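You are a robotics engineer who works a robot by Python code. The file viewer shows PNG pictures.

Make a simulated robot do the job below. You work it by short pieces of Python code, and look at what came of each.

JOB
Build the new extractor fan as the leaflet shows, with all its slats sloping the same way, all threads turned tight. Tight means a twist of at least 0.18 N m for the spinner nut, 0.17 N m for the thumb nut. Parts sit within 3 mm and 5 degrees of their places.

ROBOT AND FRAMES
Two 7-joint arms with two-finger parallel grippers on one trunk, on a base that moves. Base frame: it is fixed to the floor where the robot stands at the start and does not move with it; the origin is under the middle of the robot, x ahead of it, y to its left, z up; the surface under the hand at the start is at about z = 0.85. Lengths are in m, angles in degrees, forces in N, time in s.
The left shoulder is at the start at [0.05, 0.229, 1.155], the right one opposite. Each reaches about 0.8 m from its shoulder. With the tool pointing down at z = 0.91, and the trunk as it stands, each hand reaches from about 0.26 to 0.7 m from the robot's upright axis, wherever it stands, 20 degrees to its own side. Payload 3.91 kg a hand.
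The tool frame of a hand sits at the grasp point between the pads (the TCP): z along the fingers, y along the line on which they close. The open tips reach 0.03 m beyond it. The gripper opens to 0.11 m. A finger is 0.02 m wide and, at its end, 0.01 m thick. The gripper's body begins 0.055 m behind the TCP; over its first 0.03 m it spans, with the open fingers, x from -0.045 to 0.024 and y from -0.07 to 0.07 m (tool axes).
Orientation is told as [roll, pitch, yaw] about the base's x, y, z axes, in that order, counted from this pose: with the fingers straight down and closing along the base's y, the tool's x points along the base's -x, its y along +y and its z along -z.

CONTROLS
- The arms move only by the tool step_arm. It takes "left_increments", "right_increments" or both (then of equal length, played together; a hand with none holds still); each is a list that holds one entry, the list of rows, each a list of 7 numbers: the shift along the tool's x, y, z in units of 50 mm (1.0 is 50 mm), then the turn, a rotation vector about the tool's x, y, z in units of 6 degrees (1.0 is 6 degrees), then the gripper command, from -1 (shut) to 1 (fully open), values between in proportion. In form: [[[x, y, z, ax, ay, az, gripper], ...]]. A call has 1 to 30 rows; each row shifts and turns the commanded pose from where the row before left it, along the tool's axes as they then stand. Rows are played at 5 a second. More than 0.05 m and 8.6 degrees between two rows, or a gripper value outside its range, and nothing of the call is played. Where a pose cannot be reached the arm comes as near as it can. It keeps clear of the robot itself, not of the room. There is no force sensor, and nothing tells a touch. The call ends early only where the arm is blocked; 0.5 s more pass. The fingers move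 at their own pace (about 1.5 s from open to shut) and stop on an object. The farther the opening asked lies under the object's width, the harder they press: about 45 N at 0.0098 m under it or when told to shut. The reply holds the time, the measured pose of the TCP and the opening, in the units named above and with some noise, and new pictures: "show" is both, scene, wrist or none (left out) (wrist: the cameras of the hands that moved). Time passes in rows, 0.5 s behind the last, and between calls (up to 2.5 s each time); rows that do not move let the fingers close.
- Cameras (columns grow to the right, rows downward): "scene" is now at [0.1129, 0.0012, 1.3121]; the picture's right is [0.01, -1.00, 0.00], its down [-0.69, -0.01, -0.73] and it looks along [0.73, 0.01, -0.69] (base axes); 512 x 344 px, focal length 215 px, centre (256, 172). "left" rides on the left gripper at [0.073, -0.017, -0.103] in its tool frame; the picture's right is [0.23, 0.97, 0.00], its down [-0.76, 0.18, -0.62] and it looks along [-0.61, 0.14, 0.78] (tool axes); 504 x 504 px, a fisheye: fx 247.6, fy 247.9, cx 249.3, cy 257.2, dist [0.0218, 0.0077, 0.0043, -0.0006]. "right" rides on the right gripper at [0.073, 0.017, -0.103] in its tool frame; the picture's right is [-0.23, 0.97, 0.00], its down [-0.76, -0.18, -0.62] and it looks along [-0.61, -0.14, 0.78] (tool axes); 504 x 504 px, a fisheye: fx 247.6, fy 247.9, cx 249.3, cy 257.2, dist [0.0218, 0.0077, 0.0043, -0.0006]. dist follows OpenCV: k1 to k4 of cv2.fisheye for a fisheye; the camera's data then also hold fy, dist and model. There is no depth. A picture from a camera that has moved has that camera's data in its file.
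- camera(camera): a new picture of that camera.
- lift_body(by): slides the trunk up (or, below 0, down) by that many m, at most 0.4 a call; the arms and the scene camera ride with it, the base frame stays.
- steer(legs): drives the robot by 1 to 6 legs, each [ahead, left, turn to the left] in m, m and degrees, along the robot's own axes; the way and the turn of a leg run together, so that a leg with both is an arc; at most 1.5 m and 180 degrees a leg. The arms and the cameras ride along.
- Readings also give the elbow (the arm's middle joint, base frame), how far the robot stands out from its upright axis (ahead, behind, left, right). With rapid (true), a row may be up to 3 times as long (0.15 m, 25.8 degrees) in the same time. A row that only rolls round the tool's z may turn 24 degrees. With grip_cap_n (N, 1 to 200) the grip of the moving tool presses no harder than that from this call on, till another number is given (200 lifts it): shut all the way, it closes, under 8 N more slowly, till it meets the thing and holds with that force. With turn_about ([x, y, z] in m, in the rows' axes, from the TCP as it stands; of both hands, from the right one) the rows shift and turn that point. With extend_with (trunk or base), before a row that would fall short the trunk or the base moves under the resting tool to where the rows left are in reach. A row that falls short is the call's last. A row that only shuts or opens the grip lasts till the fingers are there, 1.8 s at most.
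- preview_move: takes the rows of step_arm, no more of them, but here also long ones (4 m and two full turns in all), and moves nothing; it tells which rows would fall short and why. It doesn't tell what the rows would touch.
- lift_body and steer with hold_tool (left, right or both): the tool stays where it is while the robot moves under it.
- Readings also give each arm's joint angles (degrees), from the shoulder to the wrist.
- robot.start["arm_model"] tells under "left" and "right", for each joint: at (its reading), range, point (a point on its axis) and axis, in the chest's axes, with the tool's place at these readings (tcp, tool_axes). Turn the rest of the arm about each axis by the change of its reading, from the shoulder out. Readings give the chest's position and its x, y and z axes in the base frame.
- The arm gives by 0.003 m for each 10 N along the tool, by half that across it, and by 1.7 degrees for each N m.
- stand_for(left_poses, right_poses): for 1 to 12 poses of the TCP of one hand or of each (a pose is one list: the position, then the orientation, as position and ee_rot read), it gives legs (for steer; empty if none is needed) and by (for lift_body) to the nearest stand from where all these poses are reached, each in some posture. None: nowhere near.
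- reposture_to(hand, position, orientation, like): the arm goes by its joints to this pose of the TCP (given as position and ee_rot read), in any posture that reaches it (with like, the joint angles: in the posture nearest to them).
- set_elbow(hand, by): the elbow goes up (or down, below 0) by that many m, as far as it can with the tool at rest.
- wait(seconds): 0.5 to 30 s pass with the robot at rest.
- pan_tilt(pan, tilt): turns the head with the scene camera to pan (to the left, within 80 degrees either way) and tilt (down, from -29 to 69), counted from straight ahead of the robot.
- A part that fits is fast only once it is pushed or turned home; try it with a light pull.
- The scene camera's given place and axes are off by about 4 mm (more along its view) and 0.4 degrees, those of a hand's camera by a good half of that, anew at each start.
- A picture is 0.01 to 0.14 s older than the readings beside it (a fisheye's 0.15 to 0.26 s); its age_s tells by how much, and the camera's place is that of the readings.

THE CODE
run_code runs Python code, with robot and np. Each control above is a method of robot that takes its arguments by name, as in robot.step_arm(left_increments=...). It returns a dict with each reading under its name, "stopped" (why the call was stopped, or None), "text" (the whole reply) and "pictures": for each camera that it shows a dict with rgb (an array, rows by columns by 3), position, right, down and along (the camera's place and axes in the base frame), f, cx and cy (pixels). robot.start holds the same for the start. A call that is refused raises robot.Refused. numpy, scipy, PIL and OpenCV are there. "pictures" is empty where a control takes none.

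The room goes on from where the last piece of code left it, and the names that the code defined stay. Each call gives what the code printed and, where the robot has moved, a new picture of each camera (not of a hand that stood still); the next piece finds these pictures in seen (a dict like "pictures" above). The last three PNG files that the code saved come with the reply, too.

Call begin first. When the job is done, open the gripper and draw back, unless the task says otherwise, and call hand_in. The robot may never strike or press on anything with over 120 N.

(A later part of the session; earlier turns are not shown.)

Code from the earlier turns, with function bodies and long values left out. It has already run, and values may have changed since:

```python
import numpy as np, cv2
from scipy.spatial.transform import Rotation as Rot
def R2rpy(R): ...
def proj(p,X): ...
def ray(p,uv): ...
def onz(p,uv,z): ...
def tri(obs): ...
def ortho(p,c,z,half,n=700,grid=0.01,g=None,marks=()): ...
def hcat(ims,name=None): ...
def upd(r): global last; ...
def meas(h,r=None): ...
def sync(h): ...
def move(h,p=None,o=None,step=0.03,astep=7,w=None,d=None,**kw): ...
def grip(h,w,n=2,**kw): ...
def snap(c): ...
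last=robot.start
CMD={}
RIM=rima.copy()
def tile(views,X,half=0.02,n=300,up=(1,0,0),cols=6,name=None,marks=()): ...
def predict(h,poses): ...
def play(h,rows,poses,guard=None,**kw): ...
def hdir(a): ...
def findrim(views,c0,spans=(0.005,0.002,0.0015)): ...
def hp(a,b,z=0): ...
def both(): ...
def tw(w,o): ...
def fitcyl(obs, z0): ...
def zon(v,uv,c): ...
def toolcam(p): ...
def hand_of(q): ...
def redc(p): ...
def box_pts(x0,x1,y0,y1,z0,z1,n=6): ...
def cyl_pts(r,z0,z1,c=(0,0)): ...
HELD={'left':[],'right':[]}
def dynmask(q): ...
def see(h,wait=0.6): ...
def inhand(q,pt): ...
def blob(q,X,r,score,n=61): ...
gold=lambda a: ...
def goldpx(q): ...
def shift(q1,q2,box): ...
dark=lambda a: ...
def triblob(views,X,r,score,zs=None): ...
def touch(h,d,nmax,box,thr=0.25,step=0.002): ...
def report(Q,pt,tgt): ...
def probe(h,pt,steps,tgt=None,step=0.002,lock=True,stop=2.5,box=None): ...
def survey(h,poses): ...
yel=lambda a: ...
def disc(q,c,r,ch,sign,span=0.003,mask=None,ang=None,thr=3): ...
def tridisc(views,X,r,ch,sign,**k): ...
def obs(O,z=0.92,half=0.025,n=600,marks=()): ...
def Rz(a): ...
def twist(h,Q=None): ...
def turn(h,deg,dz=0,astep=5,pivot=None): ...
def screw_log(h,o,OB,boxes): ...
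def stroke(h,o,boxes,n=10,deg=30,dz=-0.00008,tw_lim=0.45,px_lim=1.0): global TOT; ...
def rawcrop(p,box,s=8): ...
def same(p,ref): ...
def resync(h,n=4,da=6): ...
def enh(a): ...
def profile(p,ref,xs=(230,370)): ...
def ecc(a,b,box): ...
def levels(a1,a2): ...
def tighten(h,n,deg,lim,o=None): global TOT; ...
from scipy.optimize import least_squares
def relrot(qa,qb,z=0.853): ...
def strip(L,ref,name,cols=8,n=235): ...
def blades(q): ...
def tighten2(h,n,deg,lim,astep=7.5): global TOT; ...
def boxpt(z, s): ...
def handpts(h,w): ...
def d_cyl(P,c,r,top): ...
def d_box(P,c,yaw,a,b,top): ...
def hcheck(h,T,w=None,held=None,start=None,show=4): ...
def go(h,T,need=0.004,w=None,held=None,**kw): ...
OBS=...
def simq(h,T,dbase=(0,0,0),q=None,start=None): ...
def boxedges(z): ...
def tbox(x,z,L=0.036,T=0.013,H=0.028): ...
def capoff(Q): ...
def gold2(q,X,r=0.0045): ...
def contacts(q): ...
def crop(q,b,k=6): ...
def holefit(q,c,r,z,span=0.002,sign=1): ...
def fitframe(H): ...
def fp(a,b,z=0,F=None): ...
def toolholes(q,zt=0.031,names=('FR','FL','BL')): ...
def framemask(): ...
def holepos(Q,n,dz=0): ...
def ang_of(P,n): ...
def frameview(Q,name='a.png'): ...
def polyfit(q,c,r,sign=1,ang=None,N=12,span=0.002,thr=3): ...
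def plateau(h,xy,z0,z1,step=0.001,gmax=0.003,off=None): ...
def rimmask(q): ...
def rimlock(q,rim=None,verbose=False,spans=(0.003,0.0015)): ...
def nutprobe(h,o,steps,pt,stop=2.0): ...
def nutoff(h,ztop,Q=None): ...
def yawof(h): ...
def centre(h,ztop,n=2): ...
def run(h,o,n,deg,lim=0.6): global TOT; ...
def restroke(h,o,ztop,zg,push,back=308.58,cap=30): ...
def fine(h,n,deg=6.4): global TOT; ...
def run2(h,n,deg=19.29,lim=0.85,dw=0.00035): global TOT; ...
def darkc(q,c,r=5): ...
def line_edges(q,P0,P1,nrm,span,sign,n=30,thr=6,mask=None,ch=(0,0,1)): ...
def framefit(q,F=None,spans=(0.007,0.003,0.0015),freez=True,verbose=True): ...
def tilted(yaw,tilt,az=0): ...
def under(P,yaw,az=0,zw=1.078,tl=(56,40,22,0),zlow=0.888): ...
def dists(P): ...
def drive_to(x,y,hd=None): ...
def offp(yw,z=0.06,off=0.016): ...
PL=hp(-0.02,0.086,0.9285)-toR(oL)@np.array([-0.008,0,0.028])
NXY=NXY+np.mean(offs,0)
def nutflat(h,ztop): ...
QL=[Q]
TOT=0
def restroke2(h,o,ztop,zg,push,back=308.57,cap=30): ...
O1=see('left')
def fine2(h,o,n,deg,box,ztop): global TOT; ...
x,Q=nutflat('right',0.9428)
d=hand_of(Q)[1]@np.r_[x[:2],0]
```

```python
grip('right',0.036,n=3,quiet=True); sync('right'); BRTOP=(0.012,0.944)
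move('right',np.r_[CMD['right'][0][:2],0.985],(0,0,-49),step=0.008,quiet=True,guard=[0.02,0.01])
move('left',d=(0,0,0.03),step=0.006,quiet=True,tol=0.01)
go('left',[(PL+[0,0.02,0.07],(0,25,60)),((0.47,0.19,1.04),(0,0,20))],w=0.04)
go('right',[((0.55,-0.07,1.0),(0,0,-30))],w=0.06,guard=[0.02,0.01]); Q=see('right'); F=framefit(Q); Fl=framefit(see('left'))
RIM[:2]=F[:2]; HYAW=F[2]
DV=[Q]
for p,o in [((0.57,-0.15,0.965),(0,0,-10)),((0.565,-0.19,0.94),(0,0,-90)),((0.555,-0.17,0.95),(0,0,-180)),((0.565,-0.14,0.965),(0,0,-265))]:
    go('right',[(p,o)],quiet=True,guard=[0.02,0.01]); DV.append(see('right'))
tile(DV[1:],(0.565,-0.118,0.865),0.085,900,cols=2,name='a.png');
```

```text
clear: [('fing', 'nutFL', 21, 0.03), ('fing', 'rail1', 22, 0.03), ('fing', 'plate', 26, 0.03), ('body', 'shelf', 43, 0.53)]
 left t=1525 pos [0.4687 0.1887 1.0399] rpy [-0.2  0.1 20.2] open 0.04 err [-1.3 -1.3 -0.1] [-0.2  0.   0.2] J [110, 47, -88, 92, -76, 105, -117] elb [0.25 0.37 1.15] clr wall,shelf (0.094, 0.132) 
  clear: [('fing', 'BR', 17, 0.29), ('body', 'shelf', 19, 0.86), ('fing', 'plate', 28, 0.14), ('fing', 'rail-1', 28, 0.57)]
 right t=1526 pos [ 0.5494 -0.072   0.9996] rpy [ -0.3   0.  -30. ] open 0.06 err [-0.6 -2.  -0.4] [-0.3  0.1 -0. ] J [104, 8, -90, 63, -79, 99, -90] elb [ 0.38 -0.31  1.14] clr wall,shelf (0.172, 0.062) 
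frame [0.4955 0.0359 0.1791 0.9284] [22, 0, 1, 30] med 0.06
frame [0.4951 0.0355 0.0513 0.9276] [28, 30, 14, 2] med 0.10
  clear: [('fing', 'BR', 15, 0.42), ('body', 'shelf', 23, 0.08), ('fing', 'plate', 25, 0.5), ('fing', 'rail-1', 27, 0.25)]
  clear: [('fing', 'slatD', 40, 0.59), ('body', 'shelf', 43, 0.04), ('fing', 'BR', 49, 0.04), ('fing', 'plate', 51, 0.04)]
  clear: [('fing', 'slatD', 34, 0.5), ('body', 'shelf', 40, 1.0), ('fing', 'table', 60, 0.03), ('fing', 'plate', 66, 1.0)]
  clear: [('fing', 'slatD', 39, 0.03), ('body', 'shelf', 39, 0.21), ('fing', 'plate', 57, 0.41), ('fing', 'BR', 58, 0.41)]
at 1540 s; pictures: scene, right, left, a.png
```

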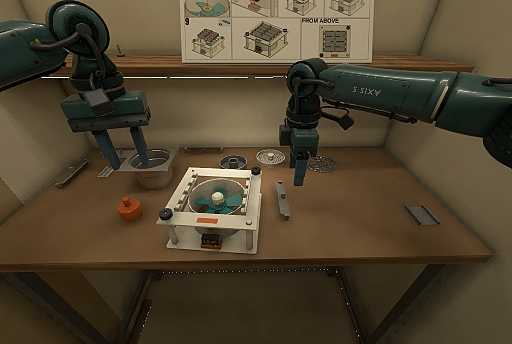

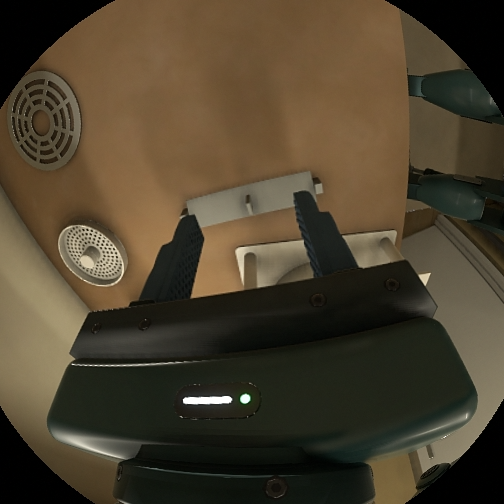

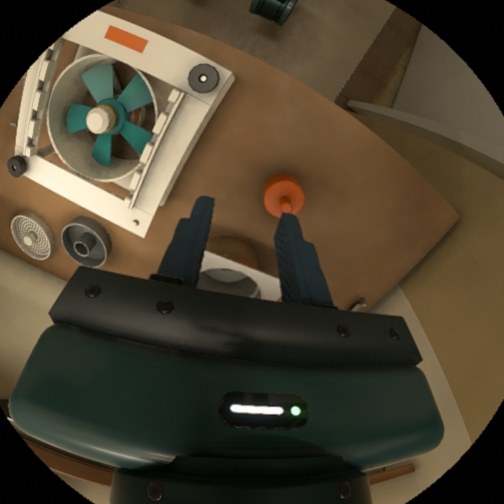

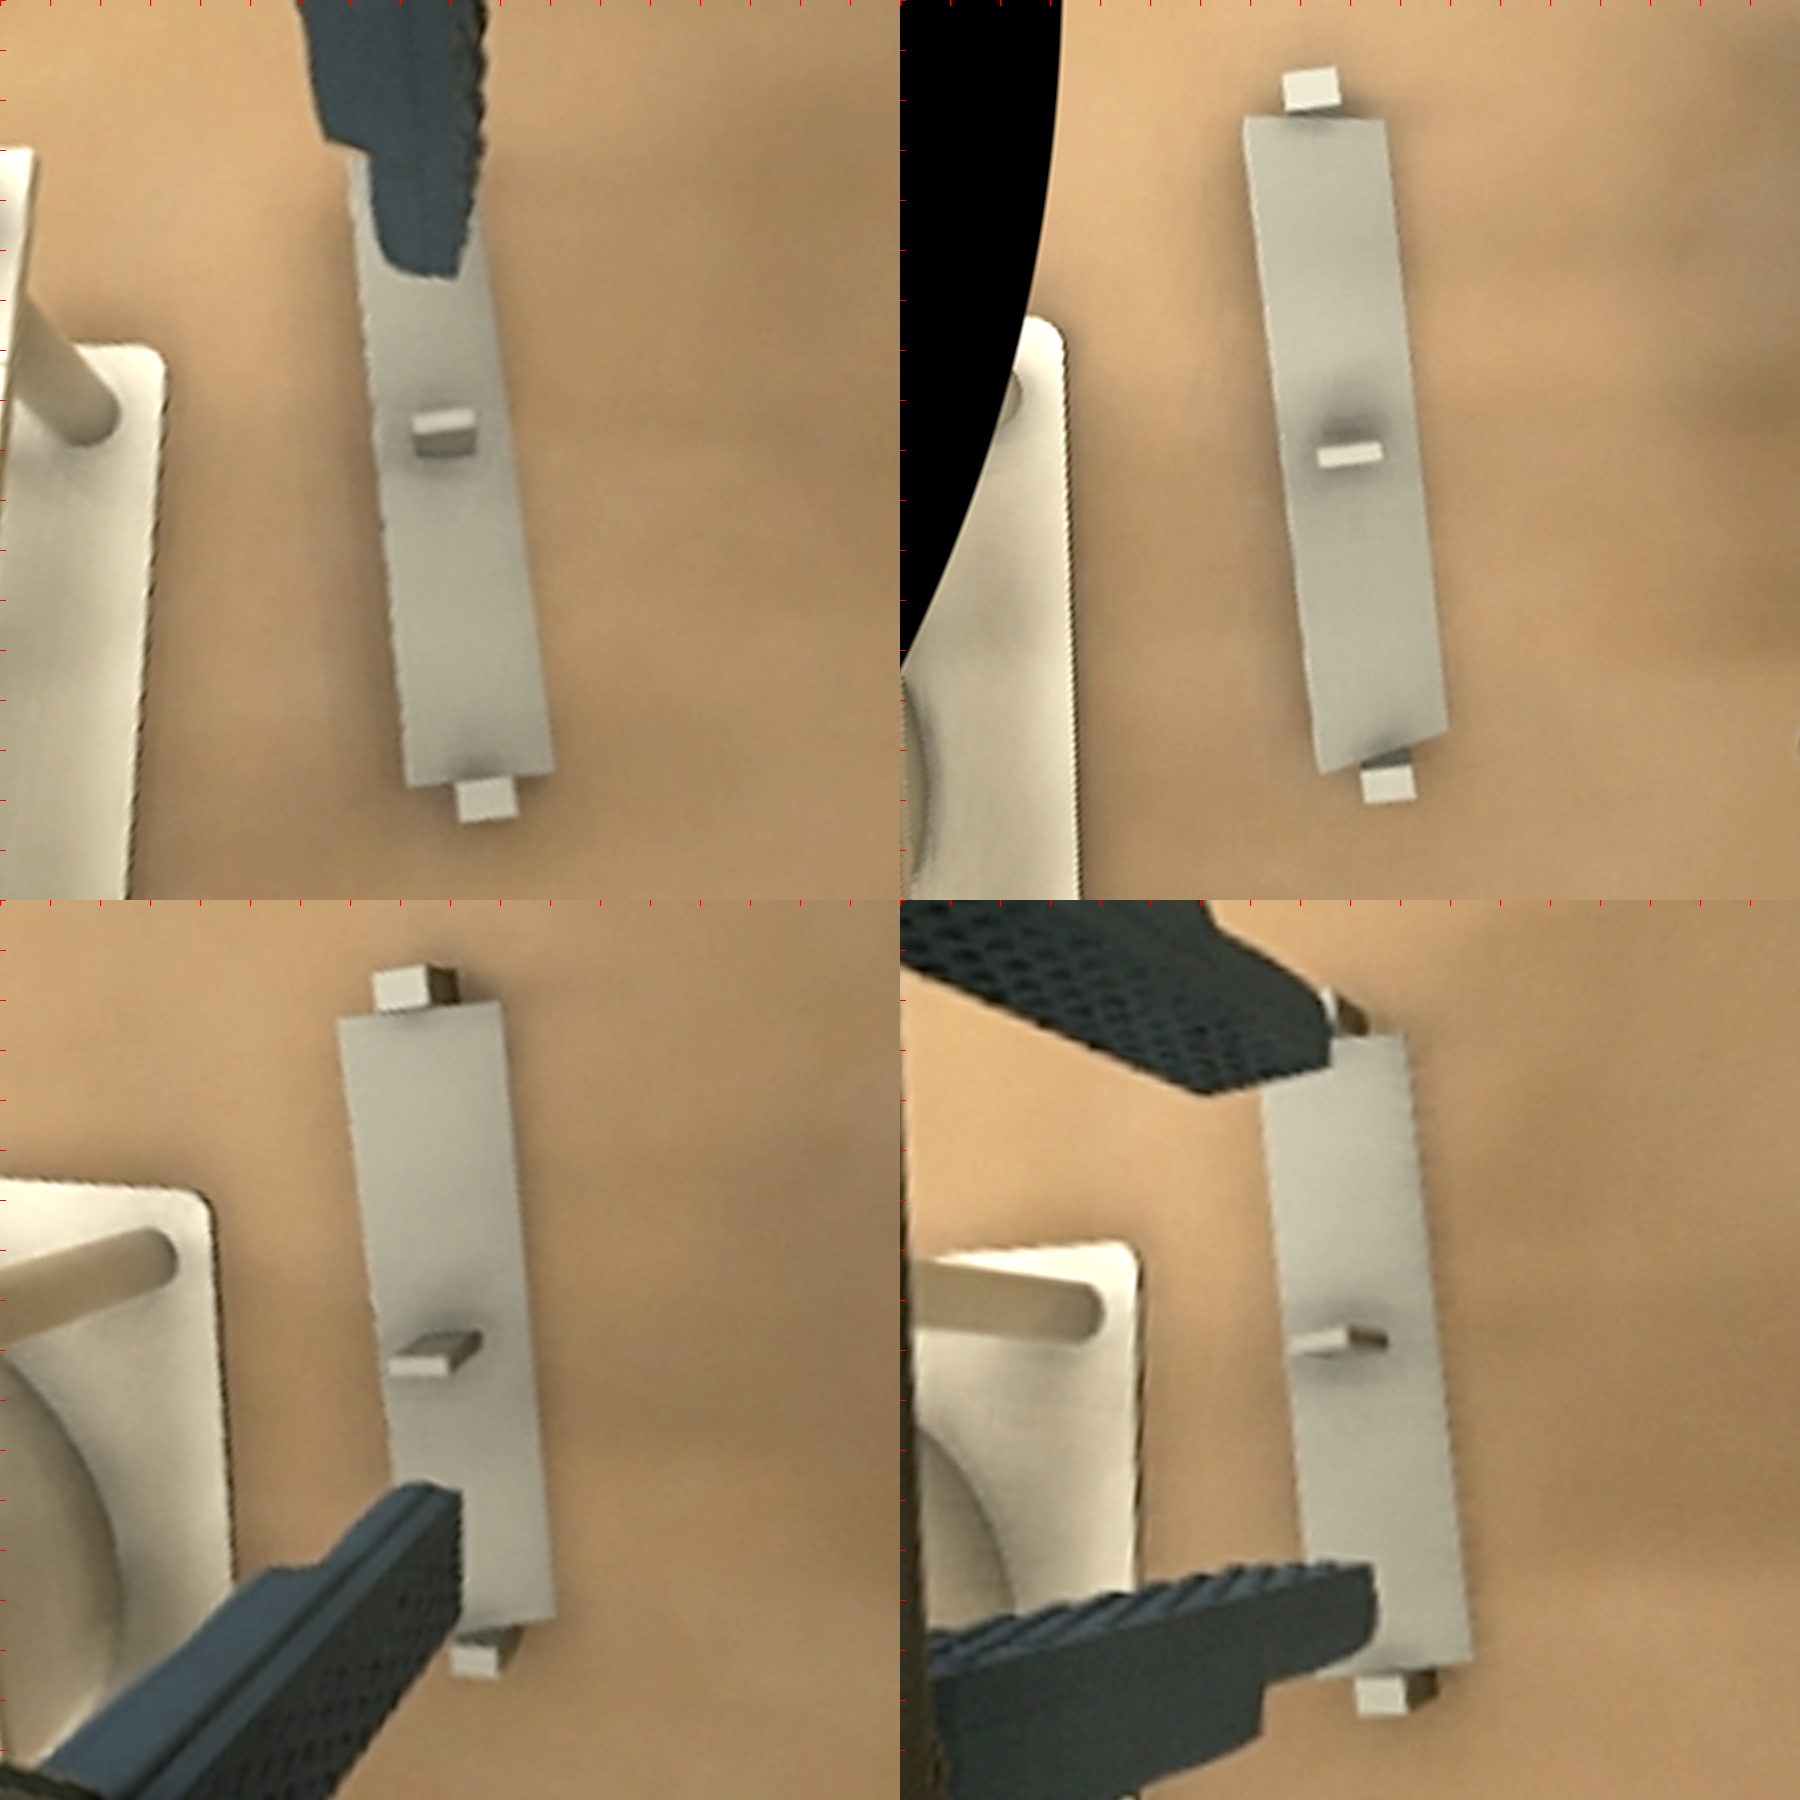

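```python
vs=tile(DV[1:],(0.565,-0.118,0.865),0.085,900,cols=2)
PT={'bFL':{1:(344,117),2:(338,119)},'bFR':{1:(485,121),2:(499,101),3:(506,133)},'bNL':{0:(408,786),1:(421,774),3:(418,779)},'bNR':{0:(554,771),1:(549,728),2:(556,717),3:(573,760)},
'f0':{0:(413,416),1:(417,448),2:(389,459),3:(391,435)},'f1':{0:(472,409),1:(481,441),2:(447,456),3:(446,428)},'f2':{0:(474,425),1:(483,459),2:(448,473),3:(448,447)},'f3':{0:(415,432),1:(419,467),2:(390,475),3:(393,454)},
'n0':{0:(456,781),1:(462,771),2:(451,749),3:(455,783)},'n1':{0:(513,775),1:(512,766),2:(498,745),3:(505,779)},'n2':{0:(519,816),1:(517,797),2:(500,775),3:(508,813)},'n3':{0:(461,822),1:(466,803),2:(453,778),3:(459,815)},
'k0':{1:(382,74),2:(374,71)},'k1':{1:(436,67),2:(427,65)},'k2':{1:(441,104),2:(431,105)},'k3':{1:(387,112),2:(377,110)}}
P3={k:tri([(vs[i],uv) for i,uv in d.items()]) for k,d in PT.items()}
cn=np.mean([P3['n%d'%i][0] for i in range(4)],0); ck=np.mean([P3['k%d'%i][0] for i in range(4)],0); cf=np.mean([P3['f%d'%i][0] for i in range(4)],0)
ax=(ck-cn)[:2]; Ld=np.linalg.norm(ax); ax/=Ld; print(cn,ck,cf,Ld,np.degrees(np.arctan2(ax[1],ax[0]))); cD=(cn+ck)/2
for k,(X,e) in P3.items(): d=X[:2]-cD[:2]; print(k,np.round([d@ax*1000,d@[-ax[1],ax[0]]*1000,(X[2]-0.85)*1000],1),e)
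upd(robot.pan_tilt(pan=-10,tilt=5)); S=snap('scene')
crop(S,(150,60,400,300),5).save('a.png')
```

```text
[ 0.5016 -0.1251  0.8686] [ 0.63   -0.1111  0.8696] [ 0.5659 -0.1177  0.8788] 0.1291586293392593 6.245952617670484
bFL [60.8 12.4 20.5] [0.58, 0.58]
bFR [ 61.1 -13.1   4.5] [1.35, 5.35, 3.82]
bNL [-61.3  12.9  17.9] [7.27, 4.95, 4.05]
bNR [-60.9 -13.    4.2] [4.4, 3.05, 1.97, 3.46]
f0 [ 1.7  5.9 29.1] [2.98, 1.74, 2.73, 3.99]
f1 [ 1.8 -5.  28.5] [4.94, 3.85, 2.02, 3.34]
f2 [-1.4 -5.  28.6] [5.25, 3.95, 2.67, 4.21]
f3 [-1.5  5.9 29.2] [3.11, 2.26, 3.2, 4.37]
n0 [-61.5   4.8  19.2] [6.9, 2.15, 1.71, 4.88]
n1 [-61.4  -4.7  17.7] [4.98, 5.85, 3.11, 3.6]
n2 [-67.7  -4.9  18.1] [3.39, 5.33, 3.15, 3.54]
n3 [-67.8   4.8  19.3] [5.31, 2.52, 2.98, 5.83]
k0 [67.9  4.9 19.3] [1.45, 1.48]
k1 [67.8 -4.8 19.4] [0.32, 0.33]
k2 [61.3 -5.  19.8] [0.39, 0.4]
k3 [61.3  4.9 19.9] [2.4, 2.44]
at 1541 s; pictures: scene, a.png
```

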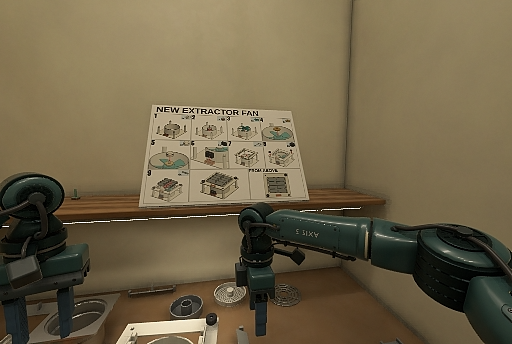

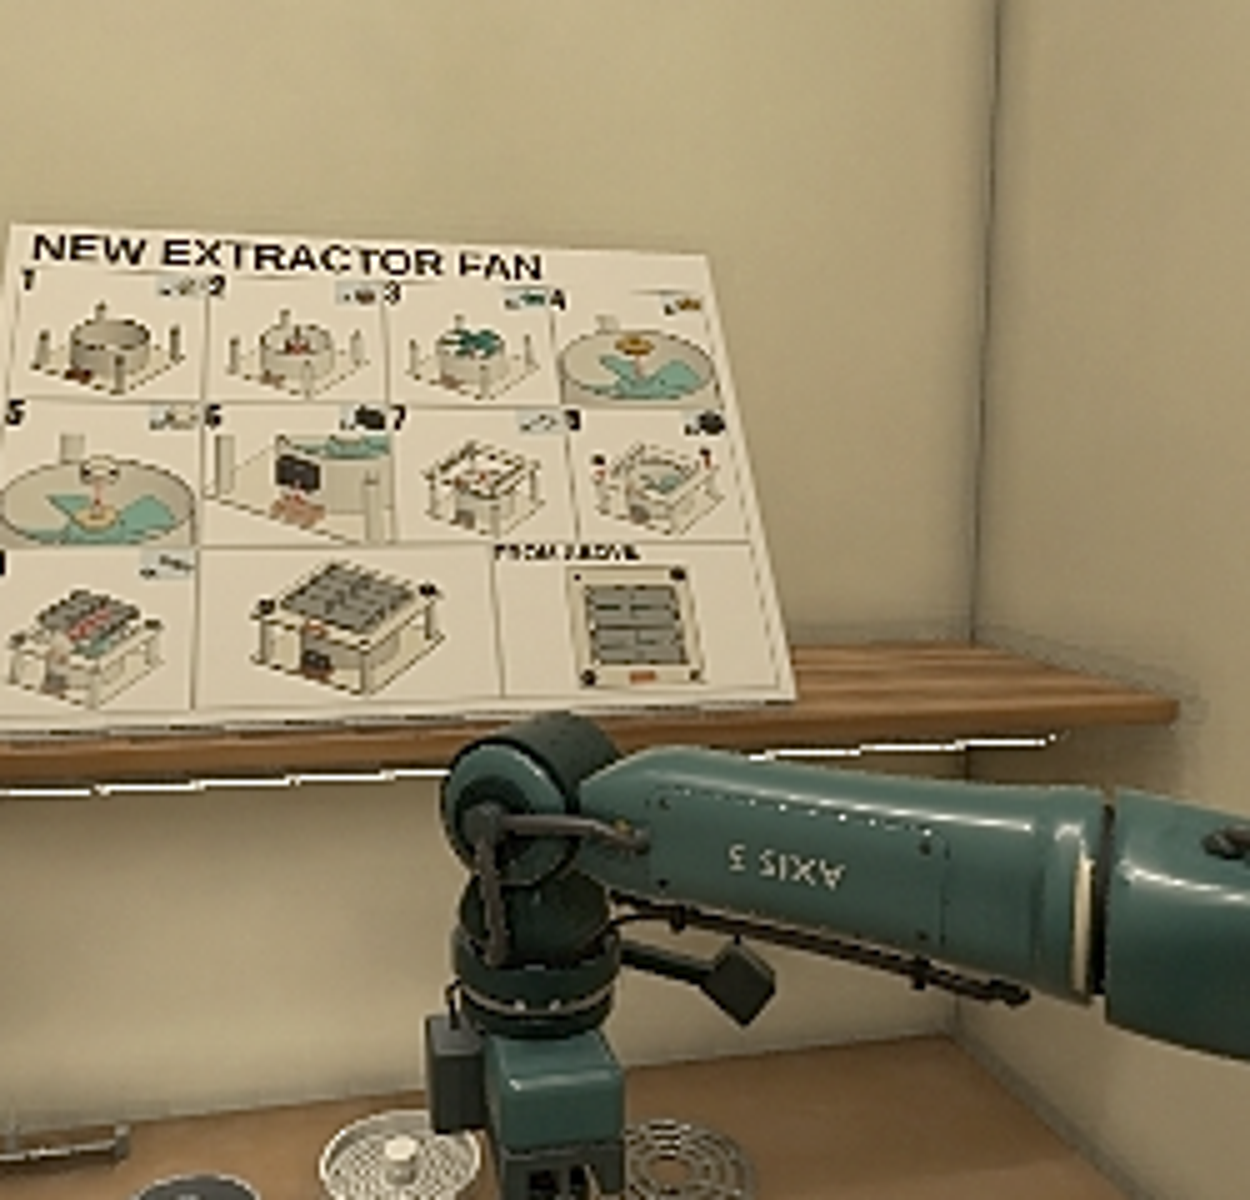

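```python
upd(robot.pan_tilt(pan=0,tilt=35))
# slat model, own axes: u toward the high edge, v along the slat, w up from its foot
def SE():
    E=[((.0128,-.058,.019),(.0128,.058,.019),(1,0,0),24),((-.013,-.058,.0042),(-.013,.058,.0042),(-1,0,0),24)]
    for s in (-1,1):
        E+=[((-.0035,s*.0678,.019),(.0035,s*.0678,.019),(0,s,0),5),((.0049,s*.0625,.019),(.0049,s*.0668,.019),(1,0,0),3),((-.0049,s*.0625,.019),(-.0049,s*.0668,.019),(-1,0,0),3)]
        E+=[((.0075,s*.061,.016),(.012,s*.061,.0186),(0,s,0),3),((-.012,s*.061,.0048),(-.0075,s*.061,.0074),(0,s,0),3)]
    return [(np.array(a),np.array(b),np.array(n,float),k) for a,b,n,k in E]
SLE=SE()
def slatT(x,Rb=np.eye(3)):
    return np.array([x[0],x[1],x[3]]),Rb@Rz(x[2])@Rot.from_euler('xy',x[4:6],degrees=True).as_matrix()
def slatlines(x,Rb=np.eye(3)):
    c,R=slatT(x,Rb); L=[np.array([c+R@a,c+R@b]) for a,b,n,k in SLE]
    L.append(c+np.array([[.0055,.0016,.029],[-.0055,.0016,.029],[-.0055,-.0016,.029],[.0055,-.0016,.029],[.0055,.0016,.029]])@R.T); return L
def slatfit(views,x0,Rb=np.eye(3),spans=(0.004,0.002,0.0012),wz=2000,wt=3,verbose=True,masks=None,thr=3,sign=-1):
    x0=np.r_[x0,0,0][:6].astype(float); x=x0.copy(); masks=masks or [dynmask(q) for q in views]
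    for sp in spans:
        c,R=slatT(x,Rb); Ed=[]
        for q,m in zip(views,masks):
            for a,b,n,k in SLE:
                U=line_edges(q,c+R@a,c+R@b,R@n,sp,sign,n=k,thr=thr,mask=m)
                if len(U): Ed.append((q,a,b,ray(q,U)))
        def res(y):
            c,R=slatT(y,Rb); r=[]
            for q,a,b,D in Ed:
                A=c+R@a-q['position']; B=c+R@b-q['position']; N=np.cross(A,B); N/=np.linalg.norm(N); r.append(D@N*np.linalg.norm((A+B)/2)*1000)
            return np.concatenate(r+[[(y[3]-x0[3])*wz],(y[4:6]-x0[4:6])*wt])
        s=least_squares(res,x,loss='soft_l1',f_scale=0.2,x_scale=[1e-3,1e-3,.5,1e-3,.5,.5]); x=s.x
    if verbose: print('slat',x.round(4),'n',len(s.fun)-3,'med %.2f'%np.median(np.abs(s.fun)))
    return x
for q in DV[1:]: xD=slatfit([q],[0.5658,-0.118,96.25,0.85])
xD=slatfit(DV[1:],[0.5658,-0.118,96.25,0.85],wz=100,wt=0.1)
OBS.pop('slatD',None)
oD=(0,0,xD[2]-180)
T=[((0.565,-0.135,0.955),(0,0,-180)),((xD[0],xD[1],0.94),oD)]
go('right',T,w=0.022,guard=[0.02,0.01]); go('right',[((xD[0],xD[1],0.915),oD)],step=0.01,quiet=True)
Q=see('right'); x=slatfit([Q],xD[:4]); print(hand_of(Q)[0])
tile([Q],np.r_[x[:2],0.865],0.08,1000,name='a.png',marks=slatlines(x));
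```

```text
slat [ 0.566  -0.1171 96.3671  0.8501  0.0167  0.2583] n 55 med 0.20
slat [ 0.5657 -0.1182 96.284   0.8512  0.0025  0.1562] n 82 med 0.10
slat [ 0.5659 -0.1174 96.3058  0.8499 -0.0033 -0.0042] n 66 med 0.10
slat [ 0.566  -0.1186 96.3416  0.8499  0.0039 -0.0128] n 45 med 0.18
slat [ 0.566  -0.1181 96.1187  0.8501 -0.2653  1.4346] n 248 med 0.35
  clear: [('body', 'shelf', 32, 0.35), ('fing', 'plate', 42, 0.73), ('fing', 'BR', 47, 0.63), ('fing', 'table', 60, 1.0)]
 right t=1548 pos [ 0.5637 -0.119   0.9403] rpy [  0.   -0.5 -83.8] open 0.0223 err [-2.3 -0.9  0.3] [-0.5 -0.1  0.1] J [98, 17, -92, 70, -83, 93, -39] elb [ 0.39 -0.36  1.11] clr wall,shelf (0.127, 0.047) 
  clear: [('fing', 'table', 35, 1.0), ('body', 'BR', 45, 1.0), ('fing', 'plate', 45, 0.25), ('fing', 'BR', 50, 0.25)]
slat [ 0.5659 -0.1174 96.3756  0.8502 -0.0043  2.4513] n 70 med 0.26
[ 0.5649 -0.1204  0.9146]
at 1550 s; pictures: scene, right, a.png
```

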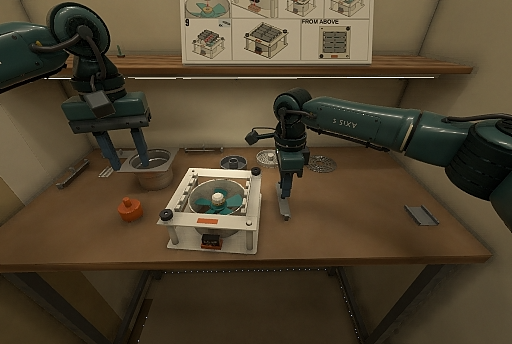

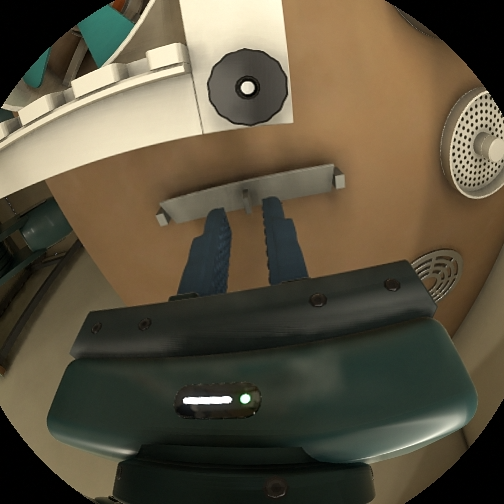

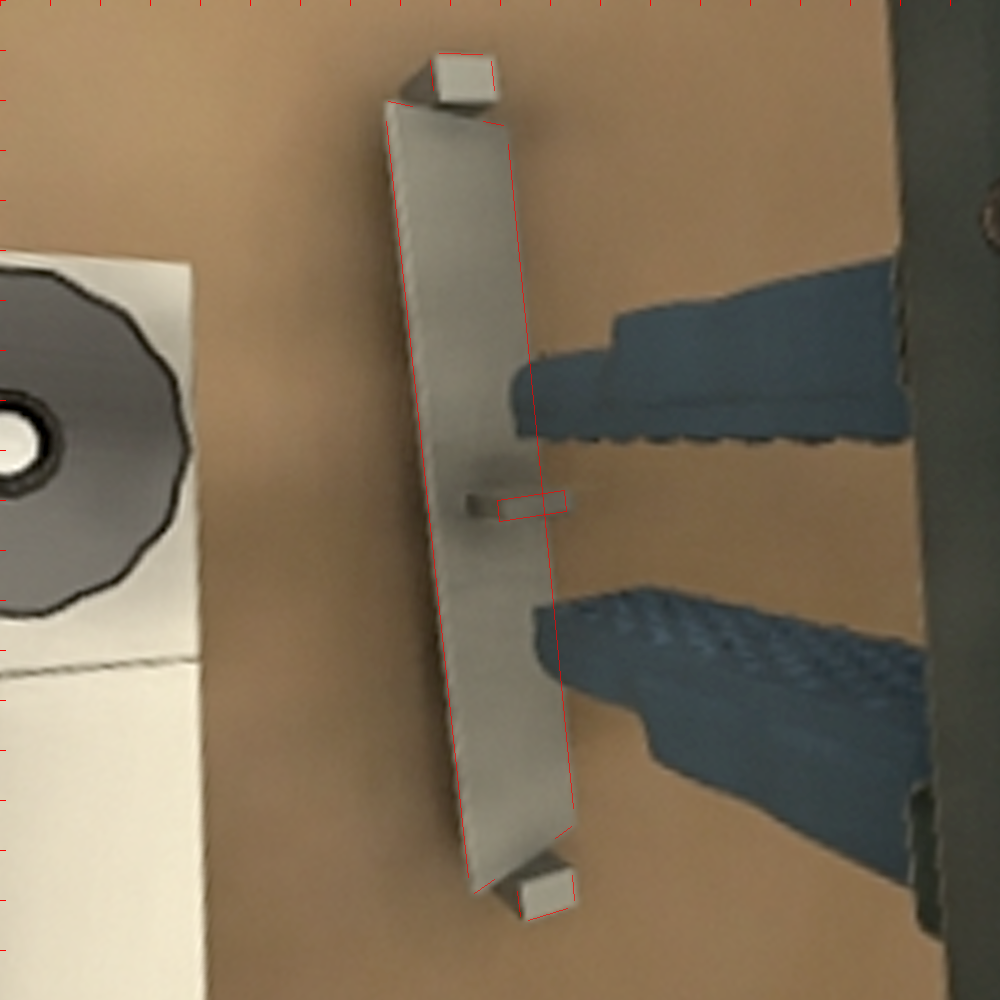

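```python
_SLE=SE()
def sle_for(q,c,R):
    cam=R.T@(q['position']-c); E=list(_SLE); d=cam-np.array([.0128,0,.019])
    if d[0]*0.866+d[2]*0.5>0: E[0]=(np.array([.0137,-.058,.0174]),np.array([.0137,.058,.0174]),E[0][2],24)
    return E
def slatfit(views,x0,Rb=np.eye(3),spans=(0.004,0.002,0.0012),wz=2000,wt=3,verbose=True,masks=None,thr=3,sign=-1):
    x0=np.r_[x0,0,0][:6].astype(float); x=x0.copy(); masks=masks or [dynmask(q) for q in views]
    for sp in spans:
        c,R=slatT(x,Rb); Ed=[]
        for q,m in zip(views,masks):
            for a,b,n,k in sle_for(q,c,R):
                U=line_edges(q,c+R@a,c+R@b,R@n,sp,sign,n=k,thr=thr,mask=m)
                if len(U): Ed.append((q,a,b,ray(q,U)))
        def res(y):
            c,R=slatT(y,Rb); r=[]
            for q,a,b,D in Ed:
                A=c+R@a-q['position']; B=c+R@b-q['position']; N=np.cross(A,B); N/=np.linalg.norm(N); r.append(D@N*np.linalg.norm((A+B)/2)*1000)
            return np.concatenate(r+[[(y[3]-x0[3])*wz],(y[4:6]-x0[4:6])*wt])
        s=least_squares(res,x,loss='soft_l1',f_scale=0.2,x_scale=[1e-3,1e-3,.5,1e-3,.5,.5]); x=s.x
    if verbose: print('slat',x.round(4),'n',len(s.fun)-3,'med %.2f'%np.median(np.abs(s.fun)))
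    return x
for q in DV[1:]+[Q]: x=slatfit([q],[0.5658,-0.118,96.25,0.85],wt=0.5)
x=slatfit([Q],[0.5658,-0.118,96.25,0.85],wt=30); p,R=hand_of(Q); print(p,R2rpy(R))
move('right',np.r_[CMD['right'][0][:2]+(x[:2]-p[:2]),0.9005],(0,0.3,x[2]-180),step=0.005)
Q=see('right'); x=slatfit([Q],x[:4],wt=30); p,R=hand_of(Q); print(p,R2rpy(R),(x[:2]-p[:2])*1000)
crop(Q,(190,150,310,270),7).save('a.png')
```

```text
slat [ 0.566  -0.1173 96.2202  0.85    0.2606 -0.5033] n 55 med 0.11
slat [ 0.5658 -0.1183 96.2658  0.8505  0.9482 -0.5376] n 82 med 0.10
slat [ 0.5659 -0.1174 96.3092  0.8499  0.0037  0.0831] n 67 med 0.10
slat [ 0.566  -0.1185 96.3861  0.8499  0.1084 -0.2033] n 45 med 0.14
slat [ 0.5659 -0.1177 96.2231  0.85    0.2373  0.3419] n 70 med 0.16
slat [ 0.5659 -0.1176 96.2892  0.85    0.0001  0.0004] n 70 med 0.10
[ 0.5649 -0.1204  0.9146] [ -0.0207  -0.4167 -83.8169]
 right t=1551 pos [ 0.5657 -0.1169  0.901 ] rpy [  0.    0.2 -83.2] open 0.0223 err [-1.3 -1.6  0.5] [-0.1 -0.   0.5] J [95, 17, -95, 70, -84, 88, -39] elb [ 0.39 -0.36  1.1 ] clr wall,shelf (0.127, 0.058) 
slat [ 0.5658 -0.1172 96.4095  0.8504  0.0002  0.0004] n 67 med 0.10
[ 0.5657 -0.1176  0.9018] [  0.0054   0.2245 -83.2301] [0.1379 0.4593]
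at 1551 s; pictures: scene, right, a.png
```

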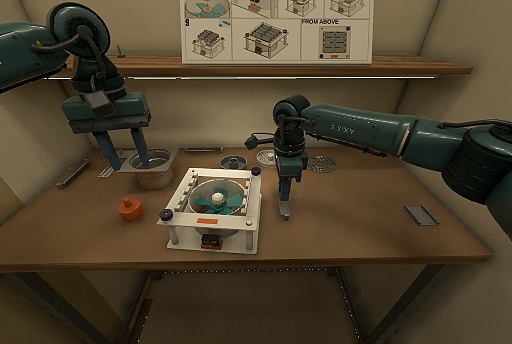

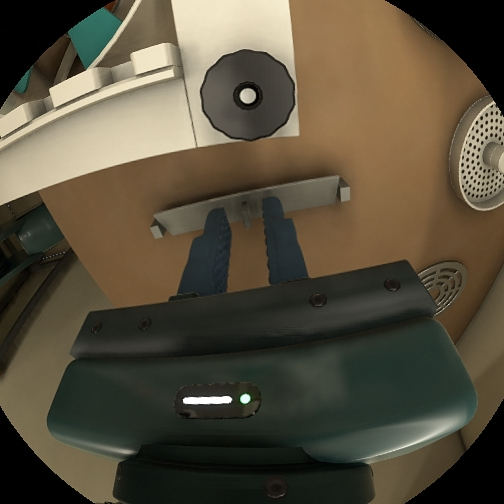

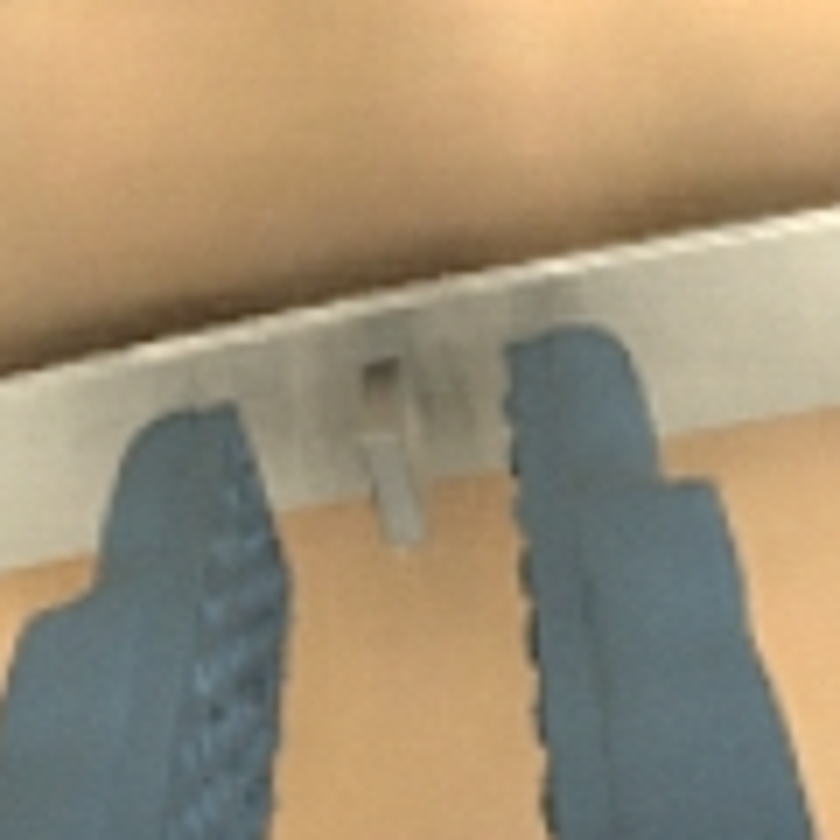

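```python
move('right',d=(0,0,-0.001),quiet=True)
Qa=see('right'); zt0=0.5*(hand_of(Qa)[0][2]+CMD['right'][0][2]+0.0005)-0.85
grip('right',0.0,n=3,grip_cap_n=200)
Qb=see('right')
move('right',d=(0,0,0.03),step=0.008)
Qc=see('right')
RB=np.diag([1.,-1,-1])
def inhandslat(Q,side,zt,x0=None,**k):
    return slatfit([toolcam(Q)],[0,0,0 if side>0 else 180,zt] if x0 is None else x0,Rb=RB,masks=[dynmask(Q)],**k)
for q in (Qa,Qb,Qc): xh=inhandslat(q,1,zt0,wt=0.5)
xh=inhandslat(Qc,1,zt0,wt=30)
t=toolcam(Qc); tile([t],(0,0,0.035),0.08,1000,name='a.png',up=(-1,0,0),marks=slatlines(xh,RB));
```

```text
right t=1554 pos [ 0.5661 -0.1177  0.9007] rpy [  0.    0.3 -83.2] open 0.0029 err [-0.9 -2.4  1.2] [0.  0.  0.5] J [95, 17, -95, 70, -84, 88, -39] elb [ 0.39 -0.36  1.1 ] clr wall,shelf (0.127, 0.059) 
 right t=1555 pos [ 0.5655 -0.1173  0.9311] rpy [  0.    0.3 -83.2] open 0.0029 err [-1.5 -2.   1.6] [0.  0.  0.5] J [98, 16, -94, 70, -82, 91, -40] elb [ 0.39 -0.36  1.11] clr wall,shelf (0.128, 0.048) 
slat [ 0.0003  0.0002 -0.3419  0.0502 -0.0354  0.4651] n 67 med 0.10
slat [ 0.0003  0.0001 -0.1205  0.0502  0.0862  0.5104] n 71 med 0.15
slat [ 0.     -0.     -0.1513  0.0503  0.1574  0.8678] n 69 med 0.16
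slat [ 0.0003 -0.0001 -0.0547  0.0502  0.0001  0.0006] n 70 med 0.20
at 1556 s; pictures: scene, right, a.png
```

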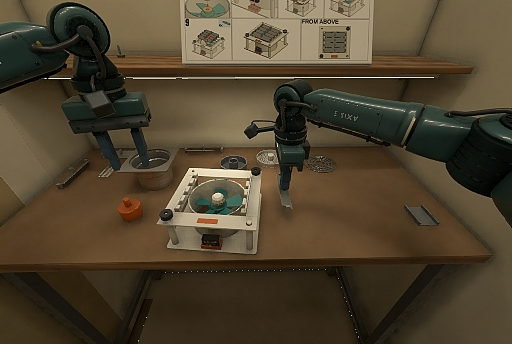

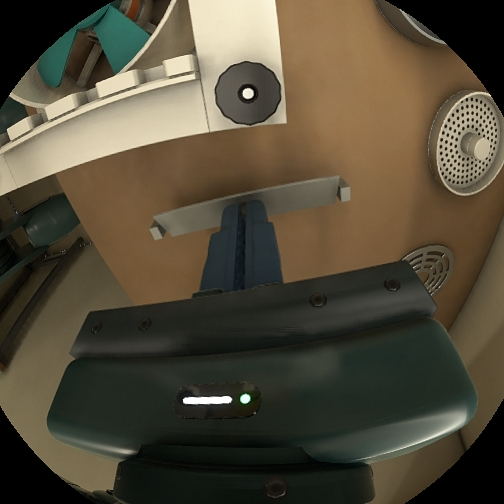

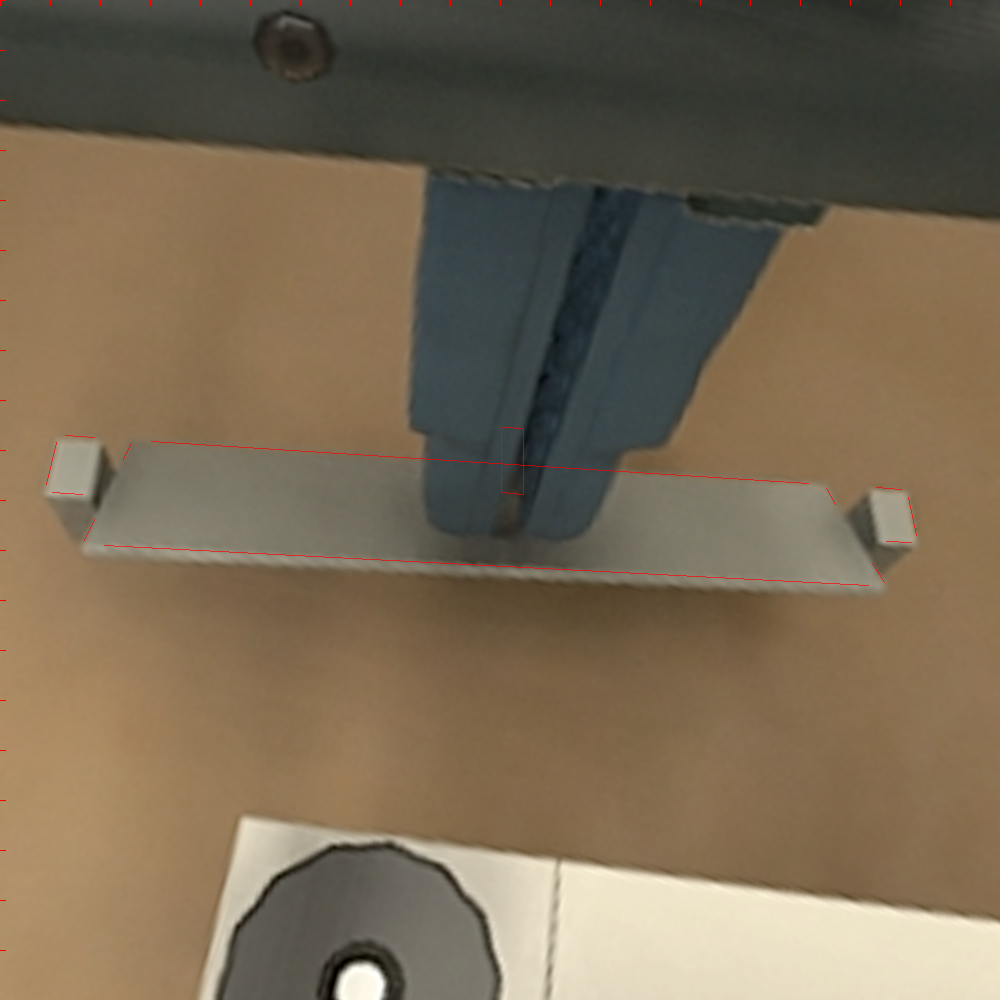

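```python
zs=xh[3]; spt=np.array([xh[0],xh[1],zs])
def slatcloud(zs): return np.vstack([box_pts(-0.013,0.013,-0.061,0.061,zs-0.019,zs-0.003,5),box_pts(-0.005,0.005,-0.068,0.068,zs-0.019,zs,5)])
SLAT=slatcloud(zs); HELD['right']=[SLAT*[1.1,1.02,1]+[0,0,0.0]]
NA=[-0.0465,-0.0155,0.0155,0.0465]
oP=(0,0.3,HYAW-180-0.4)
T=[((0.545,-0.13,0.97),(0,0.3,-84)),((0.51,-0.13,1.02),(0,0.3,-95)),((0.46,-0.08,1.02),oP),(hp(NA[0],0,1.02),oP),(hp(NA[0],0,1.0),oP)]
simq('right',T); go('right',T,held=SLAT,wreal=0.003,step=0.02,guard=[0.02,0.01])
Q=see('right'); F=framefit(Q); print(inhand(Q,spt),R2rpy(hand_of(Q)[1]))
def notchmarks(F,z=0.938):
    return [fp(a+s*0.006,b,z,F)[:2] for a in NA for s in (-1,1) for b in (-0.0617,0.0617,-0.068,0.068)]
hcat([ortho(Q,F[:2],F[3]+0.0095,0.1,1400,grid=0,marks=notchmarks(F))],'a.png')
```

```text
sim [111.  -3. -96.  71. -68.  90.  78.] minclr [0.098 0.052] miss 0.0
  clear: [('held', 'rail-1', 11, 1.0), ('held', 'rail1', 11, 1.0), ('held', 'nutFL', 19, 1.0), ('held', 'plate', 21, 1.0)]
 right t=1562 pos [0.4488 0.0332 0.9995] rpy [   0.2    0.3 -179.9] open 0.0029 err [-0.2 -2.5 -0.5] [-0.2  0.   0.3] J [112, -3, -96, 72, -67, 90, 78] elb [ 0.37 -0.26  1.18] clr wall,shelf (0.235, 0.152) 
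frame [ 0.4955  0.0347 -0.0128  0.9293] [0, 24, 14, 26] med 0.10
[0.449  0.0325 0.9496] [   0.2183    0.3258 -179.917 ]
at 1562 s; pictures: scene, right, a.png
```

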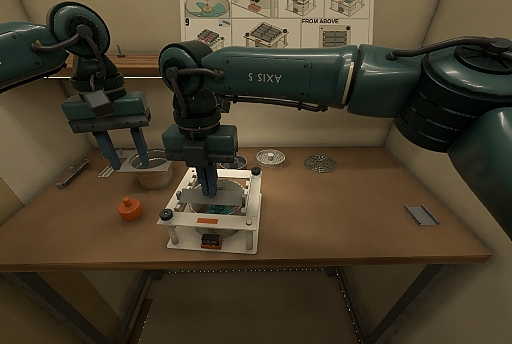

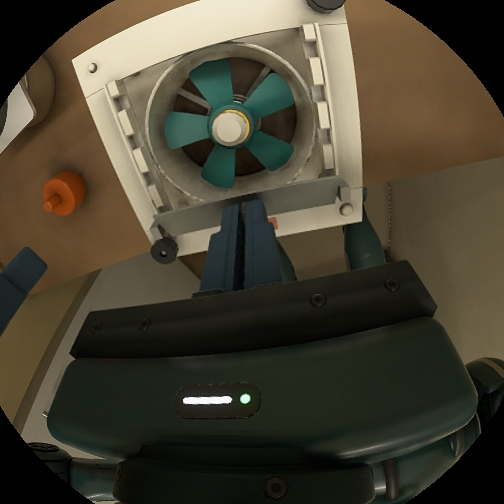

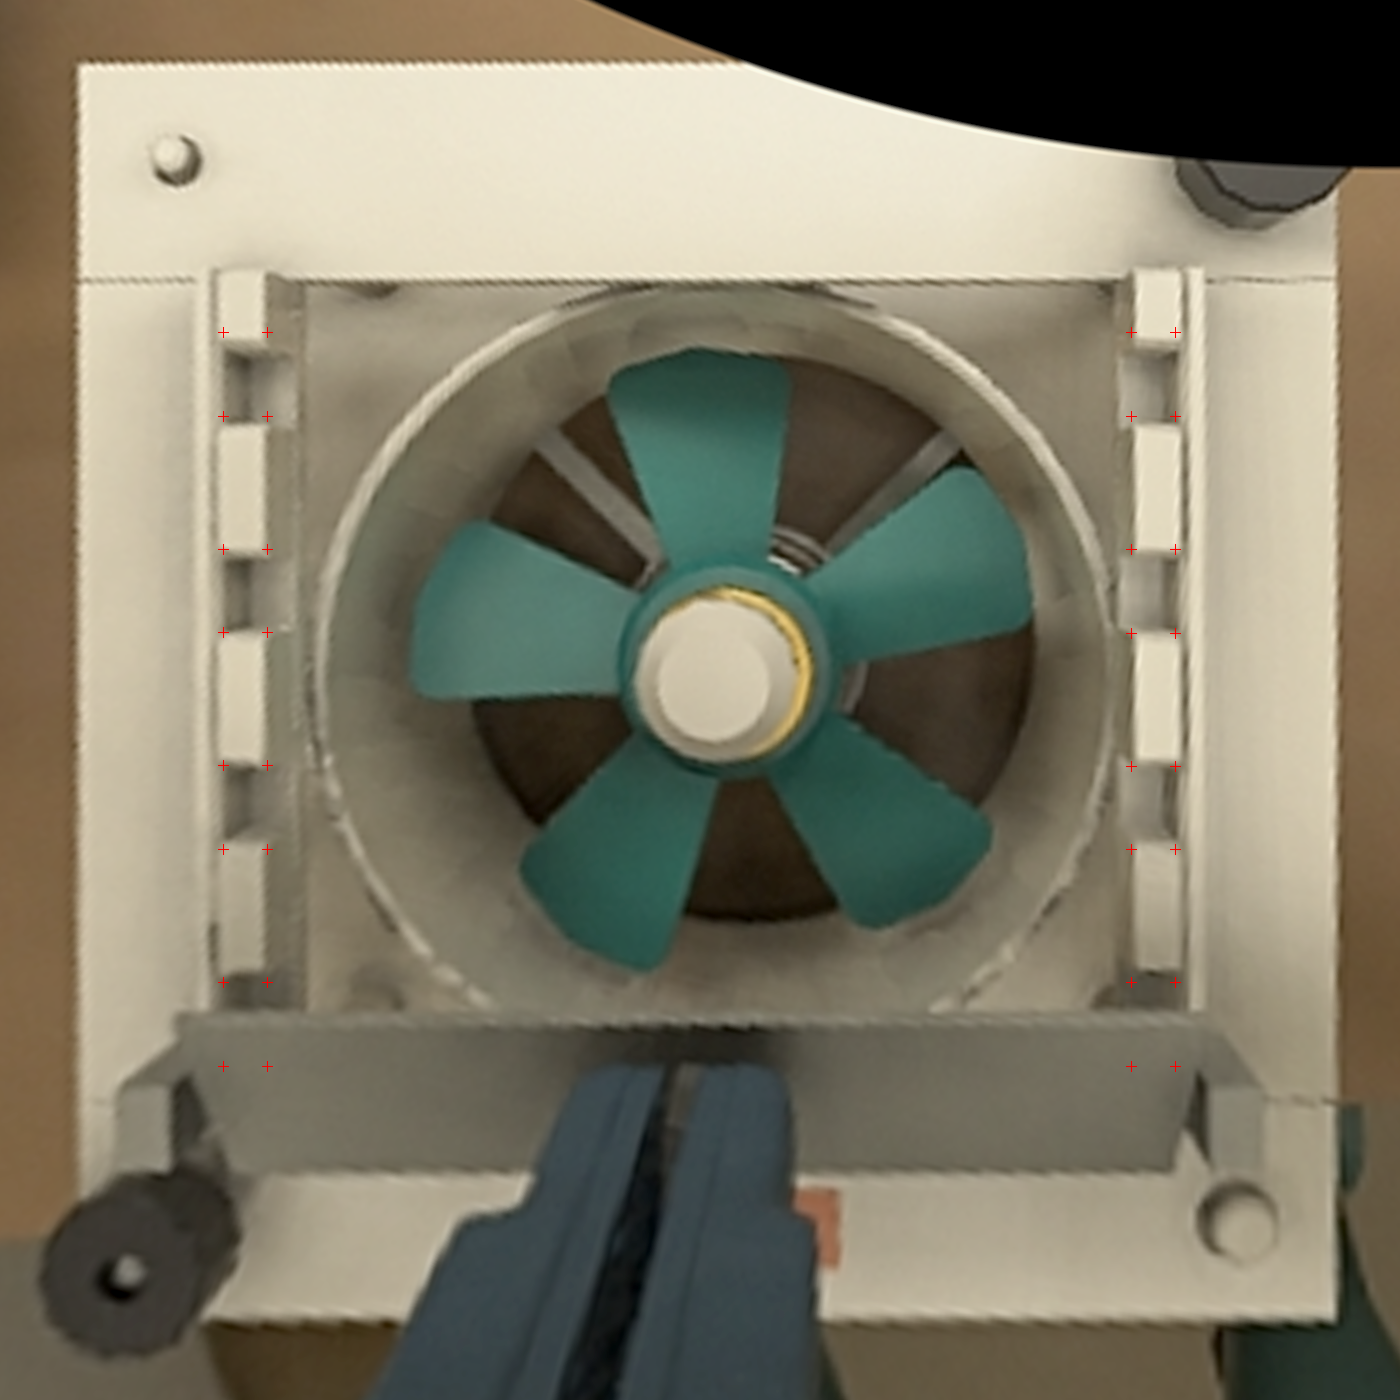

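```python
NA=[-0.045,-0.015,0.015,0.045]; ZR=0.938
def railedges():
    E=[]; T=[(-0.0615,-0.0507),(-0.0393,-0.0207),(-0.0093,0.0093),(0.0207,0.0393),(0.0507,0.0615)]
    for s in (-1,1):
        for i,(a0,a1) in enumerate(T):
            E.append(((a0+0.002,s*0.0617),(a1-0.002,s*0.0617),(0,-s),5))
            if i>0: E.append(((a0,s*0.063),(a0,s*0.067),(-1,0),3))
            if i<4: E.append(((a1,s*0.063),(a1,s*0.067),(1,0),3))
    return E
RE=railedges(); PLACED=[]
def fullmask(q):
    m=dynmask(q)
    for a in PLACED:
        P=np.array([hp(a+u,v,z) for u,v,z in box_pts(-0.014,0.014,-0.062,0.062,0.931,0.95,2)]); cv2.fillConvexPoly(m,cv2.convexHull(proj(q,P).astype(np.int32)),0)
        for s in (-1,1):
            P=np.array([hp(a+u,s*v,z) for u,v,z in box_pts(-0.006,0.006,0.06,0.069,0.936,0.95,2)]); cv2.fillConvexPoly(m,cv2.convexHull(proj(q,P).astype(np.int32)),0)
    return m
def railfit(q,F=None,verbose=True,wz=500):
    F=framefit(q,F,verbose=False); m=fullmask(q); m0=dynmask(q)
    for sp in (0.0016,0.001):
        E=[]
        for (a,b,n,k) in RE:
            U=line_edges(q,fp(*a,F[3]+0.0097,F),fp(*b,F[3]+0.0097,F),n[0]*hdir(F[2])+n[1]*hdir(F[2]+90),sp,-1,n=k,thr=5,mask=m,ch=None)
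            if len(U): E.append((np.array(n,float),np.array(a)@n,0.0097,U))
        nr=sum(len(e[3]) for e in E)
        for k in range(4):
            n=hdir(F[2]+90*k); t=hdir(F[2]+90*k+90); c=np.r_[F[:2],F[3]]+0.095*n; dz=0 if (q['position']-c)@n<0 else -0.003
            U=line_edges(q,c-0.09*t+[0,0,dz],c+0.09*t+[0,0,dz],n,sp,-1,mask=m0,n=20)
            if len(U): E.append((hdir(90*k)[:2],0.095,dz,U))
        def res(x):
            M=np.array([hdir(x[2])[:2],hdir(x[2]+90)[:2]])
            return np.concatenate([(((onz(q,U,x[3]+dz)[:,:2]-x[:2])@M.T)@n-d)*1000 for n,d,dz,U in E]+[[(x[3]-0.9283)*wz]])
        s=least_squares(res,F,loss='soft_l1',f_scale=0.2,x_scale=[1e-3,1e-3,0.5,1e-3]); F=s.x
    if verbose: print('  rails',F.round(4),'n',nr,len(s.fun)-1-nr,'med %.2f'%np.median(np.abs(s.fun)))
    return F
def slatoff(h,a,side,Q=None):
    Q=Q or see(h); F=railfit(Q); p,R=hand_of(Q); c,Rs=slatT(xh,RB); foot=p+R@c; u=R@Rs[:,0]; v=R@Rs[:,1]; w=R@Rs[:,2]
    d=foot-fp(a,0,F[3],F); dy=(np.degrees(np.arctan2(u[1],u[0]))-F[2]+180)%360-180
    print('  foot-notch mm',(d*1000).round(2),'dyaw %.2f'%dy,'up',np.degrees(w[:2]).round(2),'give',((p-CMD[h][0])*1000).round(1),'cmd z %.4f'%CMD[h][0][2])
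    return d,dy,w,Q,F
def align(h,a,side,n=3,tol=0.0003,g=[0.02,0.008]):
    for i in range(n):
        d,dy,w,Q,F=slatoff(h,a,side)
        if np.abs(d[:2]).max()<tol and abs(dy)<0.2 and np.degrees(np.abs(w[:2]).max())<0.5: break
        p,R=CMD[h]; lev=np.cross(w,[0,0,1]) if np.degrees(np.abs(w[:2]).max())>0.3 else np.zeros(3)
        dR=Rz(-dy if abs(dy)>0.1 else 0)@Rot.from_rotvec(lev).as_matrix(); ft=p+R@spt
        move(h,ft-np.r_[d[:2],0]-dR@R@spt,dR@R,quiet=True,guard=g)
    return Q,F
move('right',d=(0,0,-0.008),step=0.004,quiet=True)
Q,F=align('right',NA[0],1,4)
tile([Q],fp(NA[0],0,0.94,F),0.08,1200,name='a.png',up=(1,0,0),marks=[fp(NA[0]+s*0.0057,b,ZR,F) for s in (-1,1) for b in (-0.0617,0.0617)]);
```

```text
rails [0.4962 0.0348 0.0457 0.93  ] n 72 45 med 0.29
  foot-notch mm [-1.94 -2.16 11.77] dyaw 0.06 up [-0.3   0.15] give [-0.3 -3.   0.1] cmd z 0.9920
  rails [0.4966 0.0345 0.0658 0.9294] n 72 46 med 0.26
  foot-notch mm [-0.1   0.09 11.76] dyaw 0.05 up [-0.35  0.19] give [-0.1 -3.3 -0.6] cmd z 0.9920
at 1565 s; pictures: scene, right, a.png
```

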